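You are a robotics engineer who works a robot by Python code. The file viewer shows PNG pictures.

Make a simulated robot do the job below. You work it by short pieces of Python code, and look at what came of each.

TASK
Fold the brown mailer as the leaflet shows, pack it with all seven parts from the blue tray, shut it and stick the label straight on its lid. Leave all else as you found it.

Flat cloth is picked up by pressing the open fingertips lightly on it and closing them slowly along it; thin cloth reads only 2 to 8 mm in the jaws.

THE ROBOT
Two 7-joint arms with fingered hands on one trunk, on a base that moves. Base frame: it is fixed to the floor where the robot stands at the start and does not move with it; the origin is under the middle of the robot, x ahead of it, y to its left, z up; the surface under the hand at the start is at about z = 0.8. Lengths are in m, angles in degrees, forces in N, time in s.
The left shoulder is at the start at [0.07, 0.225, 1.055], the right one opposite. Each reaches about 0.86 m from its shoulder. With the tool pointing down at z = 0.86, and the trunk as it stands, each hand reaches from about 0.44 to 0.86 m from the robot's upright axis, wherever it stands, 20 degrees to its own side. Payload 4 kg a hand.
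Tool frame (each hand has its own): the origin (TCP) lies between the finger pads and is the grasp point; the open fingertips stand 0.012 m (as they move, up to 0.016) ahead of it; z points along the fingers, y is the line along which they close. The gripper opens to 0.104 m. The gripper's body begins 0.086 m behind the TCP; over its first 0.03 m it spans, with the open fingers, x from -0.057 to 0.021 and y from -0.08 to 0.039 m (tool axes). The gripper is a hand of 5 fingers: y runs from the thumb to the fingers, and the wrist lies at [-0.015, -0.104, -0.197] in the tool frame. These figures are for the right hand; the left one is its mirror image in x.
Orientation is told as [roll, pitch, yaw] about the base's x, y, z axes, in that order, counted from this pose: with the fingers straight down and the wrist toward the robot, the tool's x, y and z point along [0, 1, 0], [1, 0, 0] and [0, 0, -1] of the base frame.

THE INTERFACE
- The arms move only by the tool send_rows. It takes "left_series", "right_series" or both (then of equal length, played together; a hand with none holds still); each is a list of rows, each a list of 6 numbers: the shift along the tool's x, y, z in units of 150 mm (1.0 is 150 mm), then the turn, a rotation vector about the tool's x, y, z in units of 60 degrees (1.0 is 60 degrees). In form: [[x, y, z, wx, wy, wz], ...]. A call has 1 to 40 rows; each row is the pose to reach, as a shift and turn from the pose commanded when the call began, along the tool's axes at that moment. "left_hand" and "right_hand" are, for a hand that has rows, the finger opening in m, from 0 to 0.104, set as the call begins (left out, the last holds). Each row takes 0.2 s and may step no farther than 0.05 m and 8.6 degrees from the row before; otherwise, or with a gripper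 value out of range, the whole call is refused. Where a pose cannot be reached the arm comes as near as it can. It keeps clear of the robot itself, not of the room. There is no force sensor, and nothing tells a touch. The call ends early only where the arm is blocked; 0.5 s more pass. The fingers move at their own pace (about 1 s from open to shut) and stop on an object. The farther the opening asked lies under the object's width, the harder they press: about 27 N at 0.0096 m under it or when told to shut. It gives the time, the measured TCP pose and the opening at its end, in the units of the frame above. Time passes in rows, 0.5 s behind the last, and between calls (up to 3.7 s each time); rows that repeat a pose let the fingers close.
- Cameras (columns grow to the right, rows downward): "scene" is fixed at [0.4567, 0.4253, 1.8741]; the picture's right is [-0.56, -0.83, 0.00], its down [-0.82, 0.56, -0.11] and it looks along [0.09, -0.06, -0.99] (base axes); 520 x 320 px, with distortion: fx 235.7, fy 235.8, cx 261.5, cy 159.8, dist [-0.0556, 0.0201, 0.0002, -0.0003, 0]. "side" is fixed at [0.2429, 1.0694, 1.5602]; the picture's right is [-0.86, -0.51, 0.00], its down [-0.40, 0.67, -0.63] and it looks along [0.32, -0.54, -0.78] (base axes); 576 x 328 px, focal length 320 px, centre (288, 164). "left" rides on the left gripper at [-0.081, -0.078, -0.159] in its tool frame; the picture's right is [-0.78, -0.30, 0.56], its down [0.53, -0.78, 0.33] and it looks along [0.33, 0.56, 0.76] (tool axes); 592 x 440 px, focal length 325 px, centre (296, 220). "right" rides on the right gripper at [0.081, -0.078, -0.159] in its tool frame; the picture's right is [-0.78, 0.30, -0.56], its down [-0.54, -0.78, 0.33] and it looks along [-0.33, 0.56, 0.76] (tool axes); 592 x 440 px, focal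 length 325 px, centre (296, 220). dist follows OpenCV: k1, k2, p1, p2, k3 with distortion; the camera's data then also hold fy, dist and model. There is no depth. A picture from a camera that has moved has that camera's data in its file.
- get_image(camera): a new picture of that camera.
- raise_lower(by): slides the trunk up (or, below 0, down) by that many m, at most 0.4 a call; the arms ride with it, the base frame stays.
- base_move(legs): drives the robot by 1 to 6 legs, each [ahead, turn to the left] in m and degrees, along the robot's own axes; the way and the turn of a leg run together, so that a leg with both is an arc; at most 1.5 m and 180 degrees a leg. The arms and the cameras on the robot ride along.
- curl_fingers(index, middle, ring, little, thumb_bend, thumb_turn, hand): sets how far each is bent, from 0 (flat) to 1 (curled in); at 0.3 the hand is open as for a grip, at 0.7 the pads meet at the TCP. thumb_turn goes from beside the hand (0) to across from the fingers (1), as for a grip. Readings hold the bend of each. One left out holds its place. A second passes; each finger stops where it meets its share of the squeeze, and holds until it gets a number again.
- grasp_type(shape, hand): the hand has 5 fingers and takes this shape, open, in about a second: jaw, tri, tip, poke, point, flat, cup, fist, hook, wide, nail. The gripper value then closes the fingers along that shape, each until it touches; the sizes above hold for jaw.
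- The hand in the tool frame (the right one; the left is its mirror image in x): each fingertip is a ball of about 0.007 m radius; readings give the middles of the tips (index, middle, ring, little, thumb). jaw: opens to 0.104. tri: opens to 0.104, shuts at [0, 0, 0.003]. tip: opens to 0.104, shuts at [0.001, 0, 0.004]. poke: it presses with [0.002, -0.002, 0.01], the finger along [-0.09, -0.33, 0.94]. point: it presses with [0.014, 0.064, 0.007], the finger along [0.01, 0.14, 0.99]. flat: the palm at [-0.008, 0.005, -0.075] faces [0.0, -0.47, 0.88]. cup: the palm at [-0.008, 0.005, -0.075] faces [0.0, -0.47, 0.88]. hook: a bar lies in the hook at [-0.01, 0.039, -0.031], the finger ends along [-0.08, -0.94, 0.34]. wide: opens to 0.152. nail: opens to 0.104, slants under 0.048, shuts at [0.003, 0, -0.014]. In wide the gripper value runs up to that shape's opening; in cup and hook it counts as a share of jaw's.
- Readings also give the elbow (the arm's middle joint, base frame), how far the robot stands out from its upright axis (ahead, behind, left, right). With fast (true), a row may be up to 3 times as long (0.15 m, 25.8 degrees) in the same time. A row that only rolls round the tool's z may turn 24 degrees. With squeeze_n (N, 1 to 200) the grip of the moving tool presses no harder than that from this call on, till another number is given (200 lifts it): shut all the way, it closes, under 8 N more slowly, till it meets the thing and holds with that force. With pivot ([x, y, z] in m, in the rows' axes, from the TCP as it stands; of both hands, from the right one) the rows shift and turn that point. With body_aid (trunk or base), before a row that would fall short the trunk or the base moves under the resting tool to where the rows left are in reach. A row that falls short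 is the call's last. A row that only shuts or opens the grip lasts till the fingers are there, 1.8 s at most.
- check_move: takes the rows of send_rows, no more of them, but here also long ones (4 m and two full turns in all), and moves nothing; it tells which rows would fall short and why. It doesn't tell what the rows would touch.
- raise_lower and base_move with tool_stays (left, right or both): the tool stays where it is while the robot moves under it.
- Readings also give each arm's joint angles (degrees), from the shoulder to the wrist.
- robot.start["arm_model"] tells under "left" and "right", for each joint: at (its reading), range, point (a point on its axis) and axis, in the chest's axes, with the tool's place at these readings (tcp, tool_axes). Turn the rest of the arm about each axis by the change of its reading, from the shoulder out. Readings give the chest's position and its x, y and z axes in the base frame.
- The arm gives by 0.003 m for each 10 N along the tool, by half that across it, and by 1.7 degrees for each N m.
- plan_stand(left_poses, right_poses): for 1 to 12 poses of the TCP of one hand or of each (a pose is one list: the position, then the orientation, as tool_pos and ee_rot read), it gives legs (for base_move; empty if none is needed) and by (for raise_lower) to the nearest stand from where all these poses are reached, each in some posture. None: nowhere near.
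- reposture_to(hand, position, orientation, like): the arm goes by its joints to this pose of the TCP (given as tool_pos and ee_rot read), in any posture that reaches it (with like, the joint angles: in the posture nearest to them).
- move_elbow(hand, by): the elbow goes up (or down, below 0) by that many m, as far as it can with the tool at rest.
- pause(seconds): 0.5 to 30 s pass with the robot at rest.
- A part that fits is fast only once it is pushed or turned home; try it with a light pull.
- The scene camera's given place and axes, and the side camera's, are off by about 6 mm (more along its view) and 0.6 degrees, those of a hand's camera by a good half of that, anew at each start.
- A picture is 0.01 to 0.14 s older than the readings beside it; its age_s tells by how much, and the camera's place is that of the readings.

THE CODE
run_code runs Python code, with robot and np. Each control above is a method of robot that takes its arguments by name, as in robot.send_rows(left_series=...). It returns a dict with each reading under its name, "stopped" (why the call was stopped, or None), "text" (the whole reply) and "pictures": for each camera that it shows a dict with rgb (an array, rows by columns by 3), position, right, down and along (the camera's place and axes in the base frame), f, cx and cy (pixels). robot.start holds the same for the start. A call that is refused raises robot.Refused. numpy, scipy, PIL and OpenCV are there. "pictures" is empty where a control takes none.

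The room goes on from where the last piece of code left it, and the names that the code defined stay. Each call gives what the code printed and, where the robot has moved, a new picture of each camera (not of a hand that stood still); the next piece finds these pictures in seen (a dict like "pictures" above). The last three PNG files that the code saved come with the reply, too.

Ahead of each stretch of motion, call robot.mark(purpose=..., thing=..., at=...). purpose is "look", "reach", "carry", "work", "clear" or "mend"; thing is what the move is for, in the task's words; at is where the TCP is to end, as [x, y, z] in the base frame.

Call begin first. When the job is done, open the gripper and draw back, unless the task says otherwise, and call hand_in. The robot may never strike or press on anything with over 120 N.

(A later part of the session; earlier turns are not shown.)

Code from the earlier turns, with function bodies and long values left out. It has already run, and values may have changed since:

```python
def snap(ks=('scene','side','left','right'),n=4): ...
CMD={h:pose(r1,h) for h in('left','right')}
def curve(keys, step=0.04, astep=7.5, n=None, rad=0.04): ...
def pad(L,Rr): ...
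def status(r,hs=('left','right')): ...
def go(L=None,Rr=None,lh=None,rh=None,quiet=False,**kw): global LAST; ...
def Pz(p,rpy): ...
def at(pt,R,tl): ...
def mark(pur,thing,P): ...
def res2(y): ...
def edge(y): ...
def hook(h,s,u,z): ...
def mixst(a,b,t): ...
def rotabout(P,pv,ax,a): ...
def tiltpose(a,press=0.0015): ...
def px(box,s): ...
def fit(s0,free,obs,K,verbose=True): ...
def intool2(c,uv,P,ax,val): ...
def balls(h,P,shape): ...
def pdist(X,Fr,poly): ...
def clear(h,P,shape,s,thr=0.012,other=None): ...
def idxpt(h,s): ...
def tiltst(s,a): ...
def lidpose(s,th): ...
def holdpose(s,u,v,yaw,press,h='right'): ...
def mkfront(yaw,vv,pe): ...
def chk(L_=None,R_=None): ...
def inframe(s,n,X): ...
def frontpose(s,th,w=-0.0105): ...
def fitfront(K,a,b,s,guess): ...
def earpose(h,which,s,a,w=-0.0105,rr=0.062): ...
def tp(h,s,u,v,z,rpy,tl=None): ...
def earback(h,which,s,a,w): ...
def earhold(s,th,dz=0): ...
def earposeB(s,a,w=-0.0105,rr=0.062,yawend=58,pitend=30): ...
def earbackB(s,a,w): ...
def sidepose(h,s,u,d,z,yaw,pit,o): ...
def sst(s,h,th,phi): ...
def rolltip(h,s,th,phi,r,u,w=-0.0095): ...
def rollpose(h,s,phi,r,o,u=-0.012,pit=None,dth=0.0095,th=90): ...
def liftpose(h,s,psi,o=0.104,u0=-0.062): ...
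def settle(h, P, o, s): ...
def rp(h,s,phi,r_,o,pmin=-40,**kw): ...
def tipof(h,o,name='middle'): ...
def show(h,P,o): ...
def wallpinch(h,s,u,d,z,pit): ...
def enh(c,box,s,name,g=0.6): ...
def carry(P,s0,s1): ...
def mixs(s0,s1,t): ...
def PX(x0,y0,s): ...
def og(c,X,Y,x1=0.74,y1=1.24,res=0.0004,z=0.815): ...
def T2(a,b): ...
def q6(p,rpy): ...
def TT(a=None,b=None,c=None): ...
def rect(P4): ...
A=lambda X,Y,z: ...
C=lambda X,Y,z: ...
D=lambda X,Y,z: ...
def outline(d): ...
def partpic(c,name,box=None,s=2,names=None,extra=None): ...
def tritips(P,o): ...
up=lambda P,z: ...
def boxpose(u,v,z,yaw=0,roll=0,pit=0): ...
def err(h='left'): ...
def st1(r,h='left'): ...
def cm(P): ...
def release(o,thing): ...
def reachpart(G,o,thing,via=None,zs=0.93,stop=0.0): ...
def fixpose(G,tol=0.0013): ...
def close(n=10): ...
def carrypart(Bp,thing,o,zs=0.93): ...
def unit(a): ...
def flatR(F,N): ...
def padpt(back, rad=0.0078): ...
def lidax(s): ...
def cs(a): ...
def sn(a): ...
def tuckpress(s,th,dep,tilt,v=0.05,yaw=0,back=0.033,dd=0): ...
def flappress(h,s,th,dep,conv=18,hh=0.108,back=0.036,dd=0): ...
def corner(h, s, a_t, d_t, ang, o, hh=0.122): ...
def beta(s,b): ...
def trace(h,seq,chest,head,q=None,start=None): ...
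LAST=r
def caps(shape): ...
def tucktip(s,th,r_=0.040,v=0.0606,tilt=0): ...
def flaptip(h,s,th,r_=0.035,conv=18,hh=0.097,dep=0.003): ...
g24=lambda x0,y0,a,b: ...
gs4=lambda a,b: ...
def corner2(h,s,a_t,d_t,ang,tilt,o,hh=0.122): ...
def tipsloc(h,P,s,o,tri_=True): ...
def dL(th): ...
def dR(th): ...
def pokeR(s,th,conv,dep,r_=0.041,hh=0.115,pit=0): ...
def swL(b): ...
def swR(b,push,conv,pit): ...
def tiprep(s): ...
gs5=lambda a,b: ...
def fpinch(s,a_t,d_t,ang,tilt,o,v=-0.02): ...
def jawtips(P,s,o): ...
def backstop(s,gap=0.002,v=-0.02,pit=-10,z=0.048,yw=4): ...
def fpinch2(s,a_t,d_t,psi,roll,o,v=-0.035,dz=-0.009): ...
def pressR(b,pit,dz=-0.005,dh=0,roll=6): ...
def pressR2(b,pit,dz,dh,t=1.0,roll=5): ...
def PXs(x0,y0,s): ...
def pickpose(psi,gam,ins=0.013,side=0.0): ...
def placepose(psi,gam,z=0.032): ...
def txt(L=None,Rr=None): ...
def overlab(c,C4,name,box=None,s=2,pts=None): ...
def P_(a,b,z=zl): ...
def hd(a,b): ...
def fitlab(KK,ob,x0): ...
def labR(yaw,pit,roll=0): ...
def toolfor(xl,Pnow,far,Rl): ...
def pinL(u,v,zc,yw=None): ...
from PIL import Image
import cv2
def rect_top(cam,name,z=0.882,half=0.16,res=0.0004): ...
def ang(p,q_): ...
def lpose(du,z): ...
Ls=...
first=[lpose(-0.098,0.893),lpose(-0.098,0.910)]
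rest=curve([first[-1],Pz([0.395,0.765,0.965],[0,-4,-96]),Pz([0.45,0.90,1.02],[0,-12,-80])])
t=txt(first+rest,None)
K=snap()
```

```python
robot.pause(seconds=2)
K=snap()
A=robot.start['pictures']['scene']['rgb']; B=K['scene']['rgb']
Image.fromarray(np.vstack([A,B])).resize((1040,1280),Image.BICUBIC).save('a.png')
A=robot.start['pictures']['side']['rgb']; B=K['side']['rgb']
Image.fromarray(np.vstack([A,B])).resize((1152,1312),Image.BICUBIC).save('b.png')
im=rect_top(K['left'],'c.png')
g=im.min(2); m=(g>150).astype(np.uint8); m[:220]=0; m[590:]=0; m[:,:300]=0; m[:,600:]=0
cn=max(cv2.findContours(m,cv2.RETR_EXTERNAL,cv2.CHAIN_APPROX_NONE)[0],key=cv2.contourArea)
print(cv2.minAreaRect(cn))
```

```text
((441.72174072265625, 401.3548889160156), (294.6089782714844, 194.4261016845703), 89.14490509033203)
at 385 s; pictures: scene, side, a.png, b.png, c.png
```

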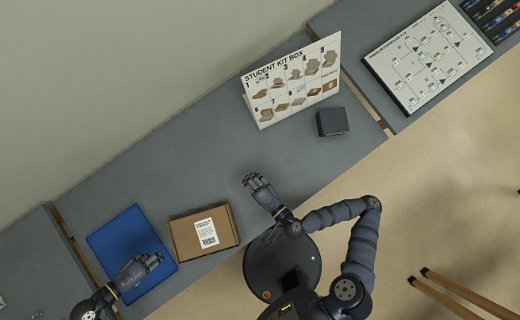

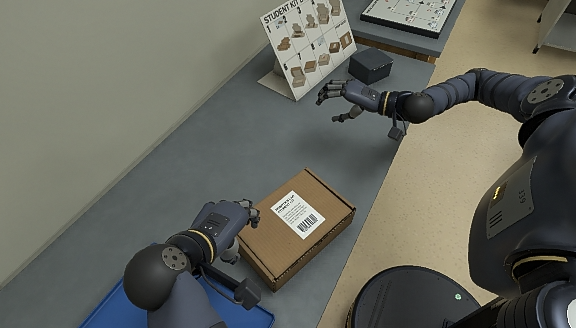

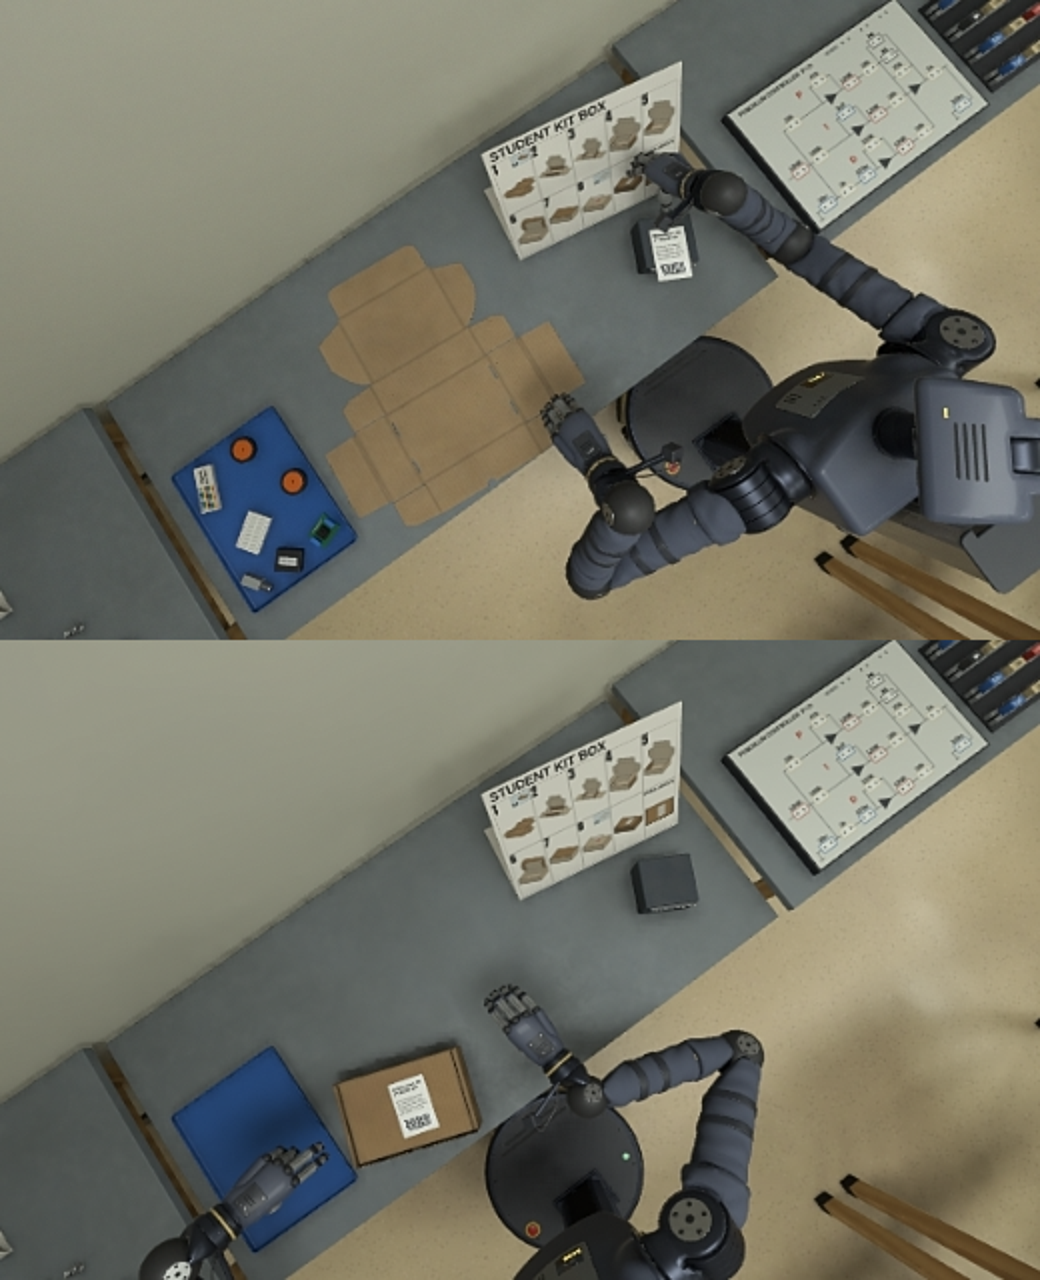

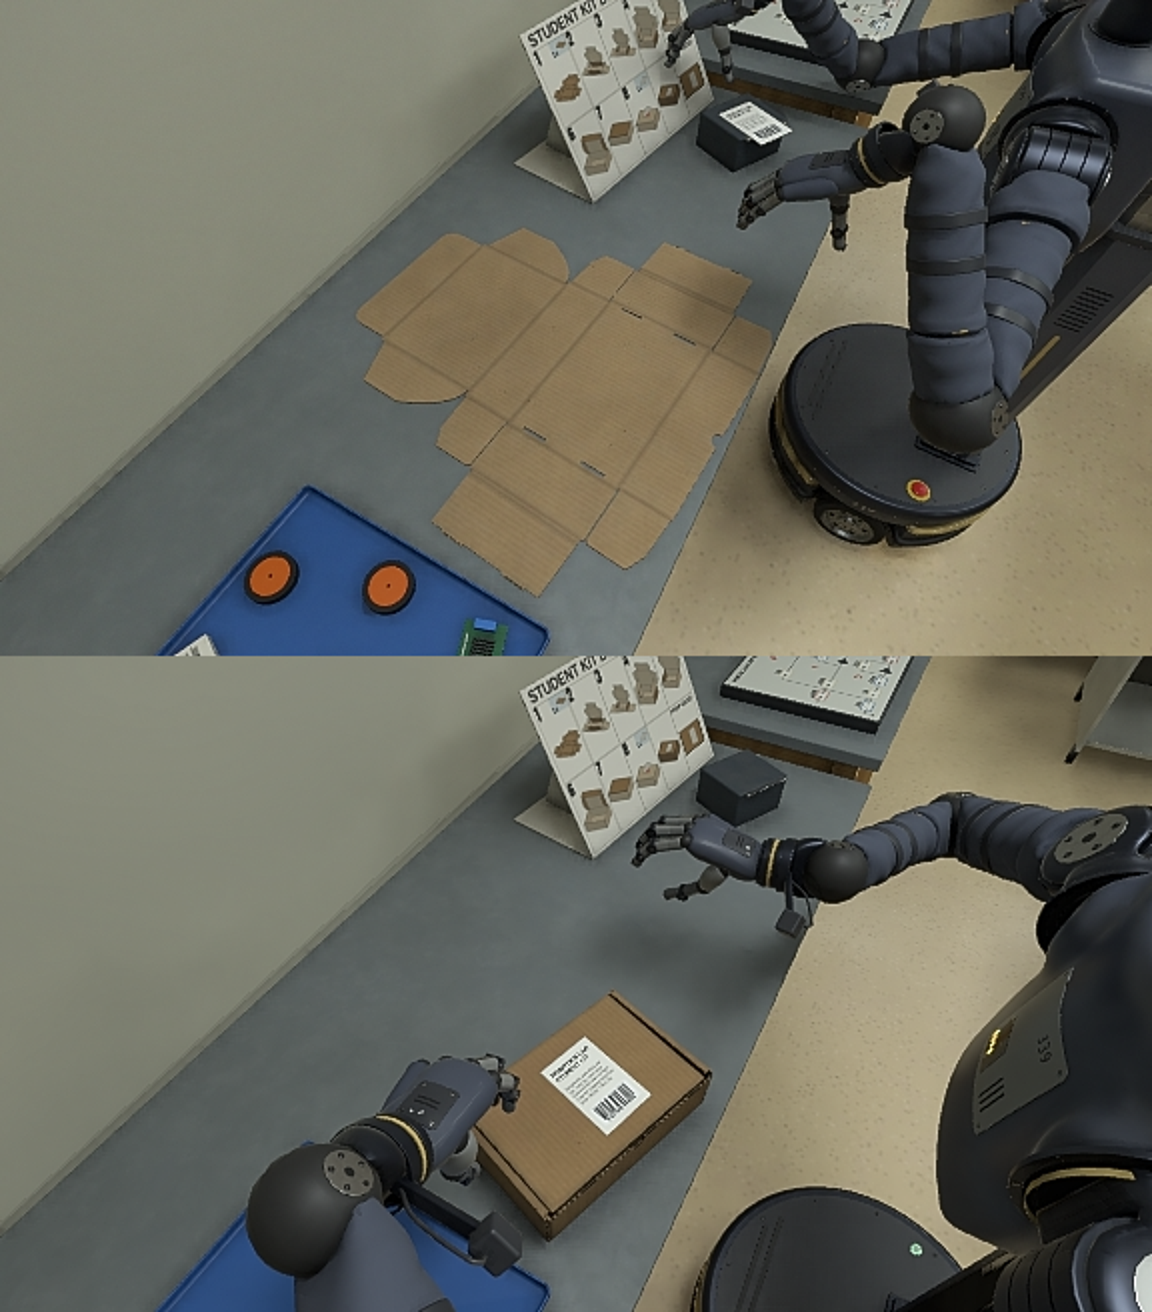

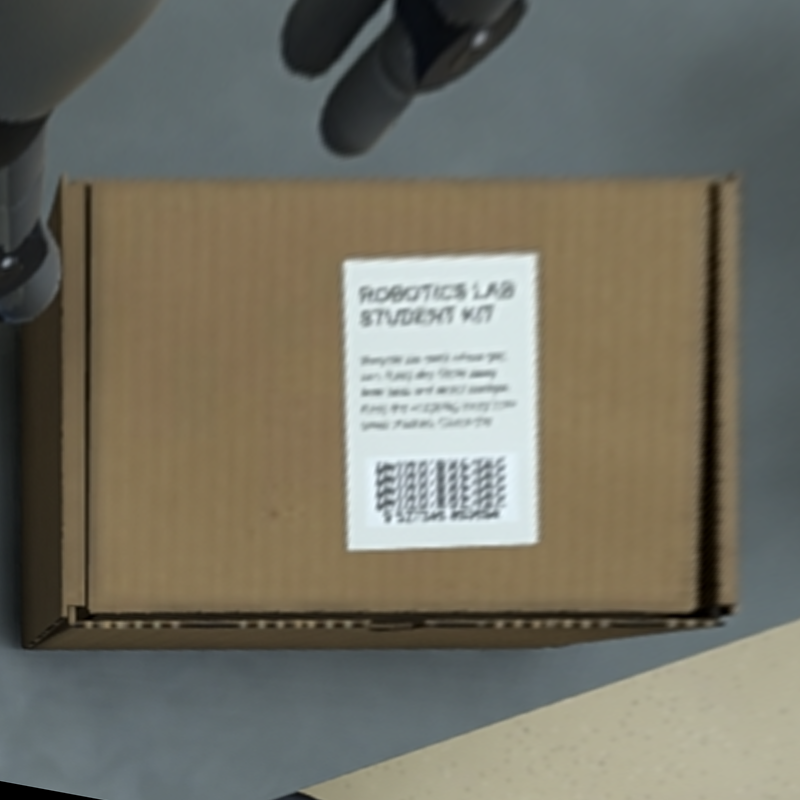

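Request:
hand_in()

```text
Handed in.
```

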